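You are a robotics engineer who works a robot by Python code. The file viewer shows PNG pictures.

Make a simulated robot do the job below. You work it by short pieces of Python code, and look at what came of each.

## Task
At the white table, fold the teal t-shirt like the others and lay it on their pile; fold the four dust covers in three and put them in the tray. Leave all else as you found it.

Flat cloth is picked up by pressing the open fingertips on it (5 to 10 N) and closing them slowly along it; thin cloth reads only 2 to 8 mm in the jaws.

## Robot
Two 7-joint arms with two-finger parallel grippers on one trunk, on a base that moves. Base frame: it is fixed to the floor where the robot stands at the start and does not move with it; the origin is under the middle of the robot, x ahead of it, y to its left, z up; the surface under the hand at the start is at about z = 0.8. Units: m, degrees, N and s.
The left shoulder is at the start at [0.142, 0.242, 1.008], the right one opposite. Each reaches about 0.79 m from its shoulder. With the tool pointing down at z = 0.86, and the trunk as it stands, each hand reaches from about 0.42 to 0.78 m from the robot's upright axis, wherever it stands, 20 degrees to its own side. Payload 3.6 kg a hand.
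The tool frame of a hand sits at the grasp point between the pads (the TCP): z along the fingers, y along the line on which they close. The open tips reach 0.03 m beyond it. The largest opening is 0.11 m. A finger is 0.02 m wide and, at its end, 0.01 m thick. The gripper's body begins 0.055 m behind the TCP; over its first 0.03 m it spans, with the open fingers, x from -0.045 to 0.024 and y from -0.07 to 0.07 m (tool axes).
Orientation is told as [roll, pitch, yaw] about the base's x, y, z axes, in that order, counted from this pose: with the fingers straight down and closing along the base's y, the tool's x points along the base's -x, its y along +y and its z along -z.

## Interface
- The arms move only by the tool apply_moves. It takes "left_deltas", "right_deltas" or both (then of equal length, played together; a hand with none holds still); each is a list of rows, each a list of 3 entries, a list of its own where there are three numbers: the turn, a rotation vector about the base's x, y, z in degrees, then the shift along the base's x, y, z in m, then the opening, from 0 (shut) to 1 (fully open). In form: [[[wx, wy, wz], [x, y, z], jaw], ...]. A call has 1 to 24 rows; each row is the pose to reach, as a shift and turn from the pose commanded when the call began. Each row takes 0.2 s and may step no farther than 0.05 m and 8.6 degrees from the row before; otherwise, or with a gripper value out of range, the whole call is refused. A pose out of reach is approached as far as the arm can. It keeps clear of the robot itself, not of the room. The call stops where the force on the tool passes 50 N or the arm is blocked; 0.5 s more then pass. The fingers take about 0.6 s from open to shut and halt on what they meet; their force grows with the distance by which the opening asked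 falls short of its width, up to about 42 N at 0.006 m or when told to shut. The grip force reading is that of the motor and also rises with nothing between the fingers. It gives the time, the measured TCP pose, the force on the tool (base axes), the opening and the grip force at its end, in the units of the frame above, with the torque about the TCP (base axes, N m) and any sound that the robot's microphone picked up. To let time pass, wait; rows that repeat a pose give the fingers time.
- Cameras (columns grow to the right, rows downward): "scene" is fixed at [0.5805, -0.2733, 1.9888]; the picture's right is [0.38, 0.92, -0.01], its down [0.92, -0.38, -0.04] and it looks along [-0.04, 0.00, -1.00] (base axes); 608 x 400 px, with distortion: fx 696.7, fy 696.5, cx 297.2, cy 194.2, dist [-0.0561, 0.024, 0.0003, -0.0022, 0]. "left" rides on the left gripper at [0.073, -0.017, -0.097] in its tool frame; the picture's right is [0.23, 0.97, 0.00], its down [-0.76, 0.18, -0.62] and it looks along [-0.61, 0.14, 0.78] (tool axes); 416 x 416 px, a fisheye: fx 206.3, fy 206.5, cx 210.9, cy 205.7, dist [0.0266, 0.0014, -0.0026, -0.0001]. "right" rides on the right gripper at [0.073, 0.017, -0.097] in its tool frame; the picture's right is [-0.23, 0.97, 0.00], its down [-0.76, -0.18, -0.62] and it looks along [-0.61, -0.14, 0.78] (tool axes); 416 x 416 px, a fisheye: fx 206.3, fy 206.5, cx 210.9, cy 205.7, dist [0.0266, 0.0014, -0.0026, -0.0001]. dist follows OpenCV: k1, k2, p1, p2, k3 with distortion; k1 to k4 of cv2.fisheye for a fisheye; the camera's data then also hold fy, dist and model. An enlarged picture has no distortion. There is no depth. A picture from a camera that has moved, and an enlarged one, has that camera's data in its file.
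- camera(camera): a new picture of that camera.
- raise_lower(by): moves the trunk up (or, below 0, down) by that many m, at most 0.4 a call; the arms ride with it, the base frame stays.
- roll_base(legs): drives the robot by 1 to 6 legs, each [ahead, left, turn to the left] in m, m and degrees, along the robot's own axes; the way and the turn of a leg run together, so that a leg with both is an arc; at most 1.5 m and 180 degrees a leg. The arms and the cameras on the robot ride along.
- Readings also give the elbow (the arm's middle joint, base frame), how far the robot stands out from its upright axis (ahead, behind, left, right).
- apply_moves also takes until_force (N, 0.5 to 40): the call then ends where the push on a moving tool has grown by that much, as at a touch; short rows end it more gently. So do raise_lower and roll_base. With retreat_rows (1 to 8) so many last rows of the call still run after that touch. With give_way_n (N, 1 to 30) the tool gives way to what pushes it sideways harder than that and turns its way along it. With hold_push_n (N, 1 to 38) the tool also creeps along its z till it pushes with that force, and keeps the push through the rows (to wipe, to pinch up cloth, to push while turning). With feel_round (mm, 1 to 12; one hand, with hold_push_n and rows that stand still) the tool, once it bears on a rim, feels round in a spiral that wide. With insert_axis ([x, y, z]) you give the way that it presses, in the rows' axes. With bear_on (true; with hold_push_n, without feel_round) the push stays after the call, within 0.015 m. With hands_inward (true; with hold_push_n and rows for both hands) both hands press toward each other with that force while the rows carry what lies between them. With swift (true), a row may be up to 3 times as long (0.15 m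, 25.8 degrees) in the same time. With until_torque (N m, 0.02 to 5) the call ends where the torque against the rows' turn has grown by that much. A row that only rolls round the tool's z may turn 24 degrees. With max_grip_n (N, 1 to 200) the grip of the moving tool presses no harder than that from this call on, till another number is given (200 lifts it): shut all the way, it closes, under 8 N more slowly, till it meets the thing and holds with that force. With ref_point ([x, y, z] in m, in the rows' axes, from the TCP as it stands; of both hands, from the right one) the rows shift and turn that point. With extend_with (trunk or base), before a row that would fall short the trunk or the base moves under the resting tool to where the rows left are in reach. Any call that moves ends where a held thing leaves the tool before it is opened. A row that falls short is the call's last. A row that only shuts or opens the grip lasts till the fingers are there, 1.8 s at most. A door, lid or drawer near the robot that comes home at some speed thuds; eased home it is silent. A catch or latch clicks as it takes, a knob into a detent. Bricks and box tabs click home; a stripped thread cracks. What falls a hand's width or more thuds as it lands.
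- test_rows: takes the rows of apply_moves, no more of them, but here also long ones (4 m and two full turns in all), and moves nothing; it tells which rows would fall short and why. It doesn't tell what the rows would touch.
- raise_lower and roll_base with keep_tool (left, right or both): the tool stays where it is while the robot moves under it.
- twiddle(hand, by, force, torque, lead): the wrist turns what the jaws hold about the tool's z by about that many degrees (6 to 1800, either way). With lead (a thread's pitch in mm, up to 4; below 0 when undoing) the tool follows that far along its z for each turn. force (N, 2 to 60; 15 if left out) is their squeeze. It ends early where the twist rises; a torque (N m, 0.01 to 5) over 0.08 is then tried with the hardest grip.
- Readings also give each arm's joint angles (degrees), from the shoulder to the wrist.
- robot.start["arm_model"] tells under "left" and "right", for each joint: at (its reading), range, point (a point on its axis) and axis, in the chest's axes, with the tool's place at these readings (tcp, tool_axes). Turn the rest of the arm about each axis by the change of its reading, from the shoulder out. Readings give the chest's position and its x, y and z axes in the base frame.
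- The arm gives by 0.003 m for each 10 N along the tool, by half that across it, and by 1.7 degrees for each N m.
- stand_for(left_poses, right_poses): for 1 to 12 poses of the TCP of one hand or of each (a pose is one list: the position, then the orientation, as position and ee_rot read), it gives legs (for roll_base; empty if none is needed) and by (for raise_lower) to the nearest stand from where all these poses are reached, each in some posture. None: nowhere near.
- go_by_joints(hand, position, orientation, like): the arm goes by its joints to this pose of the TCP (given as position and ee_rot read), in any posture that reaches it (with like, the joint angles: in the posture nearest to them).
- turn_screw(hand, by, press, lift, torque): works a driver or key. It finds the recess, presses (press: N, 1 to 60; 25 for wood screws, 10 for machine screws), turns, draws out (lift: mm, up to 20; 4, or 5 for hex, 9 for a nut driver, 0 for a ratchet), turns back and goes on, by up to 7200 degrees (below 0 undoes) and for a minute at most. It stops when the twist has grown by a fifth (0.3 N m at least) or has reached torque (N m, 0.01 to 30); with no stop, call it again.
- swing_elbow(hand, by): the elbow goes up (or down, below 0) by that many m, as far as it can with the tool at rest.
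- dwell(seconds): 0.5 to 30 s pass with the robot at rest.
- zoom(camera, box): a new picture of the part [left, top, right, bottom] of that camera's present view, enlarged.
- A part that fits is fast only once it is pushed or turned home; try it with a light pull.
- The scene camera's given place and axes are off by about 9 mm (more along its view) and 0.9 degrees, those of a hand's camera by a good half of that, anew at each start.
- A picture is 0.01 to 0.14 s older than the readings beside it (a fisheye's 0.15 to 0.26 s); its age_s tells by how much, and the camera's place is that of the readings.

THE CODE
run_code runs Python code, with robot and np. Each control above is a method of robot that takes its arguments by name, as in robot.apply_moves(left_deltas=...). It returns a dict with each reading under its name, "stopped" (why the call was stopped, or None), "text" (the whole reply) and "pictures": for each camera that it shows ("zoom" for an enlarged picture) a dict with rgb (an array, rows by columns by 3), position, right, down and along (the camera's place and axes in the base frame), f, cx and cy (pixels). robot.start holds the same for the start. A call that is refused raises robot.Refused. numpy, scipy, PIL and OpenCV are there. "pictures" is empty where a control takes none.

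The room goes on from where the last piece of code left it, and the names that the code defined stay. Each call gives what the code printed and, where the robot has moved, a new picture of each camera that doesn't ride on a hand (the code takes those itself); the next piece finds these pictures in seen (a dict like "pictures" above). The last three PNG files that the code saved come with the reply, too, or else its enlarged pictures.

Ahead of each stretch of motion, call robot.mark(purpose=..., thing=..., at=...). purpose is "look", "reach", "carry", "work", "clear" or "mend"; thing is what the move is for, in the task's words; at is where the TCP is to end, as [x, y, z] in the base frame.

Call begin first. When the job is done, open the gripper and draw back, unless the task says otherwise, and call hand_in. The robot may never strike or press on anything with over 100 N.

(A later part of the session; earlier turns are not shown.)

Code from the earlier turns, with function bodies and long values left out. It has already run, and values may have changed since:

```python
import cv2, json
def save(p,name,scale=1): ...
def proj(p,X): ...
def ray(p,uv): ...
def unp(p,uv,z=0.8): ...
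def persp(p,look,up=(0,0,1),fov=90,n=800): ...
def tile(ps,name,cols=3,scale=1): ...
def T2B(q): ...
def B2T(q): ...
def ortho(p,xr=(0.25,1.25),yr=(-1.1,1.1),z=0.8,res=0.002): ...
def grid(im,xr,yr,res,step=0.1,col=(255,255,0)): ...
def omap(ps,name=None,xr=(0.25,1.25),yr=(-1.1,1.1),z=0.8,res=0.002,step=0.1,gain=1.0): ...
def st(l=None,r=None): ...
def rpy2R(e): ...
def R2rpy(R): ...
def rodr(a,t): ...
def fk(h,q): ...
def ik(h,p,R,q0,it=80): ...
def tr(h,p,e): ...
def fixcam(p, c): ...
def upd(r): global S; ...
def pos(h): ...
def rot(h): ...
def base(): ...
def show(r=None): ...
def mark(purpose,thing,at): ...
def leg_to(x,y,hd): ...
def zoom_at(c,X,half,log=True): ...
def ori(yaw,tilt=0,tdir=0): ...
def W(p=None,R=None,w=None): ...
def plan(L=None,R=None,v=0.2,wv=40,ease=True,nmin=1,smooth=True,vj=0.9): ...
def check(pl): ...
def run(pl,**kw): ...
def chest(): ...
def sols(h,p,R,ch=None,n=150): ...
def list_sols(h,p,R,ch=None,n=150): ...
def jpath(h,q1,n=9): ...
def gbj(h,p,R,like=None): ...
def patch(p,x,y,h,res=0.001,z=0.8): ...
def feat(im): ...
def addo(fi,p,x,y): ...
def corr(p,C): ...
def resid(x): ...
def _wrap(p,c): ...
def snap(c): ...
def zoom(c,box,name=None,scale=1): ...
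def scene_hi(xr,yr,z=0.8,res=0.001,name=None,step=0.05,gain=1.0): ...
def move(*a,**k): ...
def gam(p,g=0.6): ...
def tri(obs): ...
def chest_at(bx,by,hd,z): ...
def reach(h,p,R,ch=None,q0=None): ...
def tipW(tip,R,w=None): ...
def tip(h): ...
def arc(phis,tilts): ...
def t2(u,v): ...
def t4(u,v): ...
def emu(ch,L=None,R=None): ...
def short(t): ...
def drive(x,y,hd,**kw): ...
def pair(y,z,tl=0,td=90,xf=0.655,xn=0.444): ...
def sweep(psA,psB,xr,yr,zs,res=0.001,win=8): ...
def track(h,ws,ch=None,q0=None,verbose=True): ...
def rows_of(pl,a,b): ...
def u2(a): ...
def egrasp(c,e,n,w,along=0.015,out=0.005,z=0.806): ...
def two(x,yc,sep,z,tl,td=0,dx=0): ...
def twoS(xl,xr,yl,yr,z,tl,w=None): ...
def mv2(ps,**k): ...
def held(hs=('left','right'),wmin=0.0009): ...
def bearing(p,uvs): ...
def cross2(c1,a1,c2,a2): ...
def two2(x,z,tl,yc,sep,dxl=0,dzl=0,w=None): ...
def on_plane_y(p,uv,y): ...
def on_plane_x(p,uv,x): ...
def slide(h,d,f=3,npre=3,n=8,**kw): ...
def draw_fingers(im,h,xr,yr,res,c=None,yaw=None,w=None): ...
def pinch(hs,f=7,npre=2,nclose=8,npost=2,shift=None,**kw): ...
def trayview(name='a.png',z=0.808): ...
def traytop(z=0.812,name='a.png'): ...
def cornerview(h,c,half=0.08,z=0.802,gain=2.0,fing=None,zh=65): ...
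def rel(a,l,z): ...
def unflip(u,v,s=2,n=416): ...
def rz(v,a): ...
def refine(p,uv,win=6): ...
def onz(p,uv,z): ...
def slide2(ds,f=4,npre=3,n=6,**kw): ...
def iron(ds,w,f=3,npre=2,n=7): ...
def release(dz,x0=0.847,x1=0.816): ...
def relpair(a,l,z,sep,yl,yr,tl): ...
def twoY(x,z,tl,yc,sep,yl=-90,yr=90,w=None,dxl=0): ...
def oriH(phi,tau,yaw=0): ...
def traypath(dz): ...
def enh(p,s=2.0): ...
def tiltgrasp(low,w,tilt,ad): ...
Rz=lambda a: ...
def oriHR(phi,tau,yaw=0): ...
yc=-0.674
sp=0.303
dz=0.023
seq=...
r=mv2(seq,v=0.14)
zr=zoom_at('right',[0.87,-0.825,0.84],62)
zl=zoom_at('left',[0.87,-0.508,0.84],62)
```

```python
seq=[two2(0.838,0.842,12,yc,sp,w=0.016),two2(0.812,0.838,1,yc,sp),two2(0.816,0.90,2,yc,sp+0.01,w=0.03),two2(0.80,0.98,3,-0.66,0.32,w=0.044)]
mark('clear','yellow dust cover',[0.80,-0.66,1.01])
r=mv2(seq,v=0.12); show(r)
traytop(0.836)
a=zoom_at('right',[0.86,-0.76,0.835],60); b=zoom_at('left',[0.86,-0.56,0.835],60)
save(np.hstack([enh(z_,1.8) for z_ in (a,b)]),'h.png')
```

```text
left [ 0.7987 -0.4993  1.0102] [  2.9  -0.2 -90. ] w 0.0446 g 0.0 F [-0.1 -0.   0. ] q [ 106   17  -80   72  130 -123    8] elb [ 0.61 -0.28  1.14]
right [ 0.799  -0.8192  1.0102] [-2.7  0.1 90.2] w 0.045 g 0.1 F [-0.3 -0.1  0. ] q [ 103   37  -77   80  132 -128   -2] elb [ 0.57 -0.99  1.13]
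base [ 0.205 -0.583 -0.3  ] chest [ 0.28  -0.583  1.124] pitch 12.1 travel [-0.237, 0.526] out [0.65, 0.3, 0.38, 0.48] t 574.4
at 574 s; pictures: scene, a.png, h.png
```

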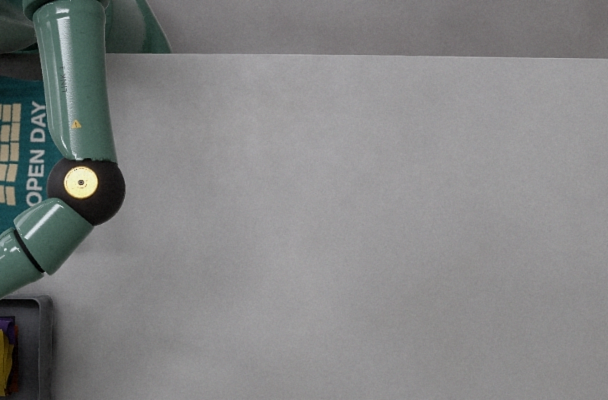

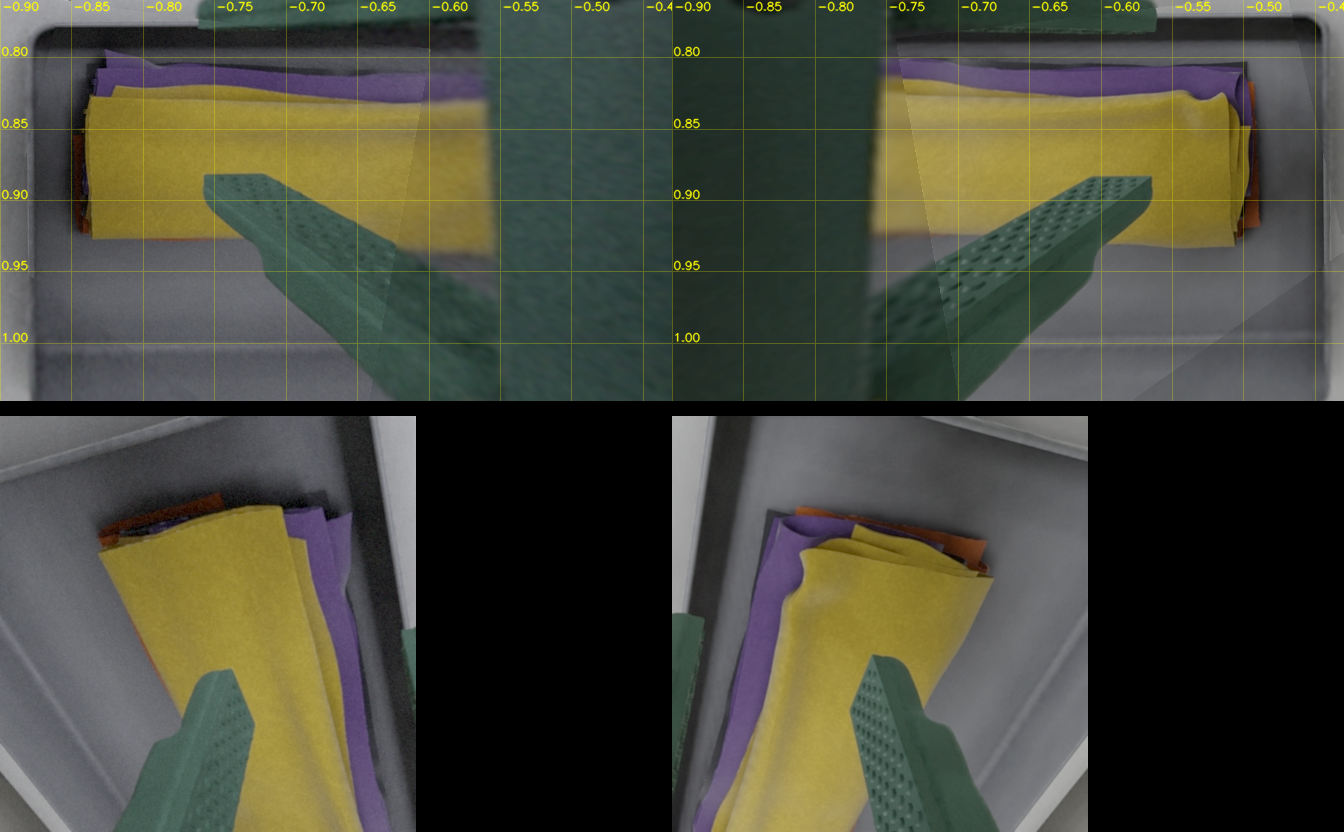

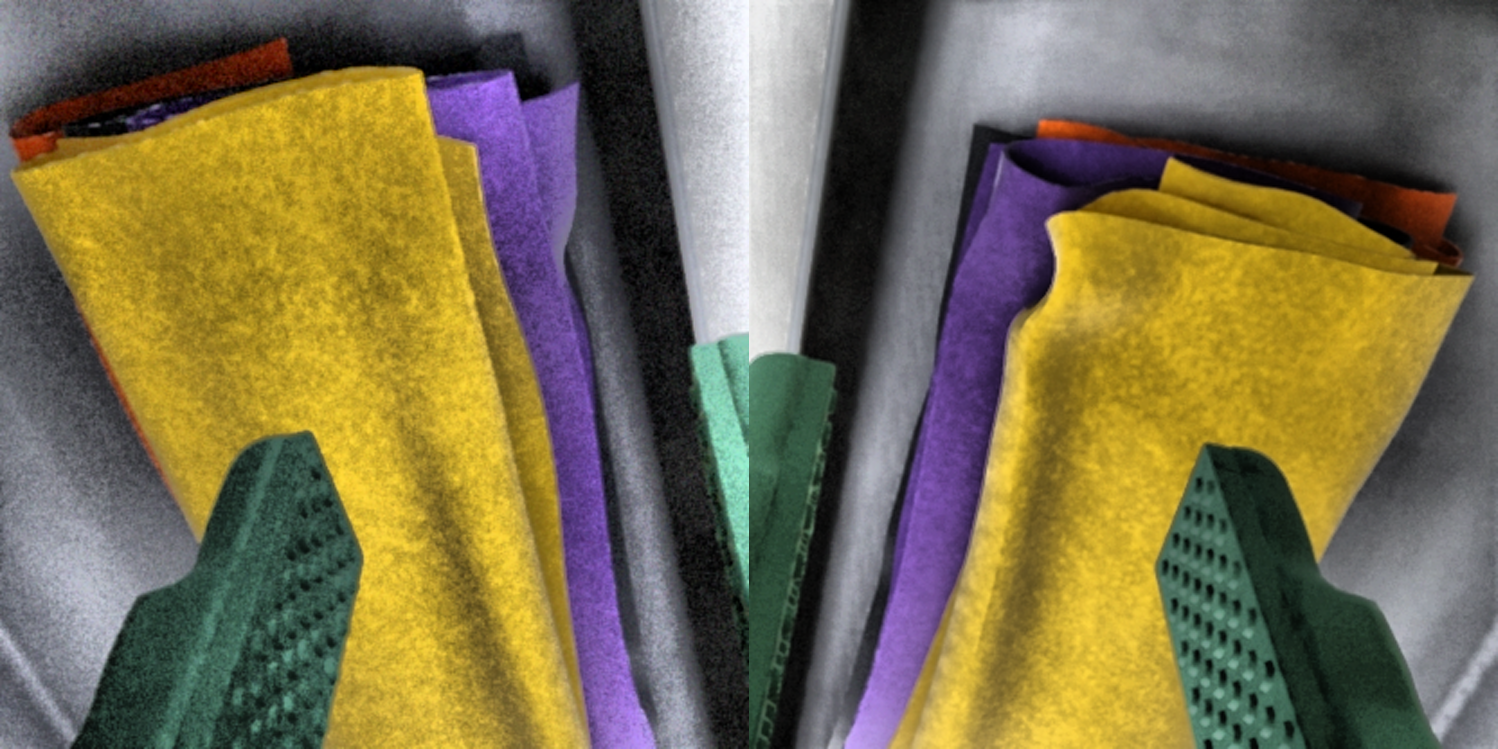

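```python
zs=zoom('scene',[0,305,72,400]); zl=zoom_at('left',[0.87,-0.52,0.835],48)
mark('clear','dust covers',[0.62,-0.58,1.17])
r=mv2([two2(0.70,1.09,5,-0.61,0.40,w=0.09),two2(0.62,1.14,8,-0.585,0.46,w=0.11)],v=0.2); show(r)
pl=snap('left'); pr=snap('right')
save(np.hstack([gam(pr,0.7),gam(pl,0.7)]),'h0.png')
zs2=zoom('scene',[0,305,72,400])
save(cv2.resize(gam(zs2,0.55),None,fx=1.6,fy=1.6,interpolation=cv2.INTER_CUBIC),'zs.png')
A=omap([pl,zoom_at('left',[0.52,-0.48,0.87],80),zoom_at('left',[0.86,-0.56,0.83],55)],None,(0.34,1.06),(-0.95,-0.33),z=0.85,res=0.001,step=0.1,gain=1.5)
B=omap([pr,zoom_at('right',[0.52,-0.68,0.87],80),zoom_at('right',[0.86,-0.76,0.83],55)],None,(0.34,1.06),(-0.95,-0.33),z=0.85,res=0.001,step=0.1,gain=1.5)
tile([B,A],'o.png',2,1.0)
```

```text
left [ 0.6149 -0.356   1.1696] [  8.1   0.  -90.1] w 0.1097 g 0.1 F [ 0.5 -0.3  0.2] q [ 149   52  -99  114  164 -124   17] elb [ 0.45 -0.12  1.27]
right [ 0.6137 -0.8153  1.1706] [-7.9 -0.1 89.7] w 0.1097 g 0.0 F [-0.5 -0.2 -0.2] q [ 151   52 -101  114  164 -123   15] elb [ 0.44 -1.05  1.28]
base [ 0.205 -0.583 -0.3  ] chest [ 0.28  -0.584  1.124] pitch 12.1 travel [-0.237, 0.526] out [0.48, 0.3, 0.54, 0.54] t 577.3
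at 577 s; pictures: scene, h0.png, zs.png, o.png
```

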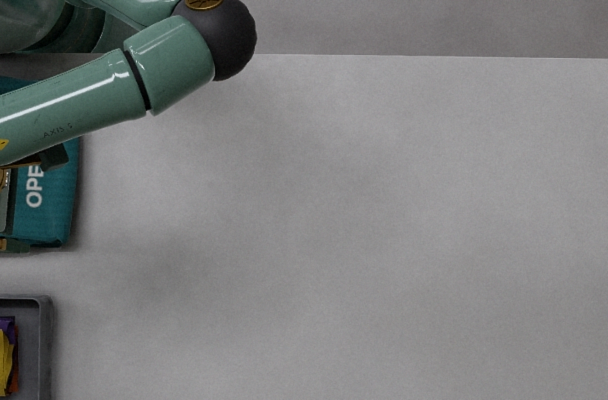

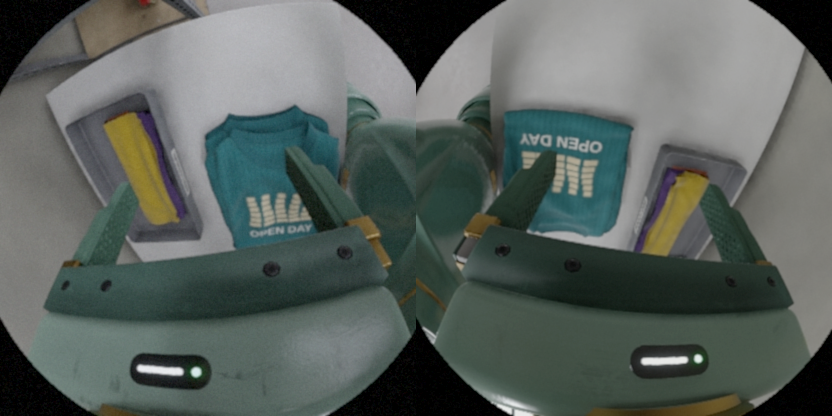

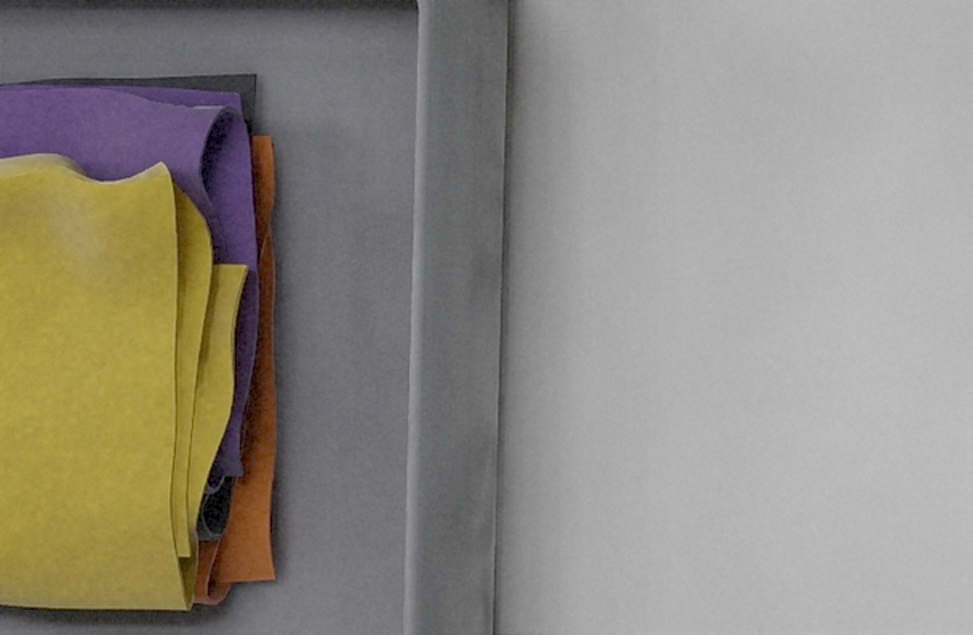

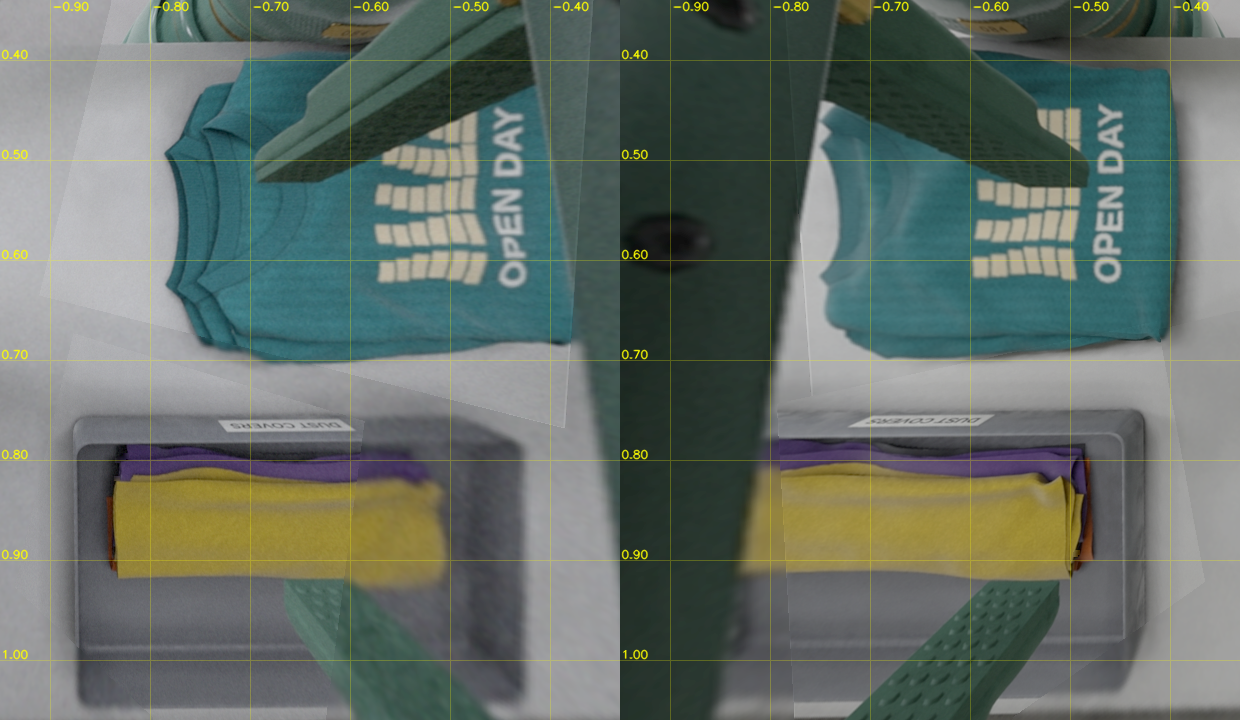

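Request:
hand_in()

```text
Handed in.
```

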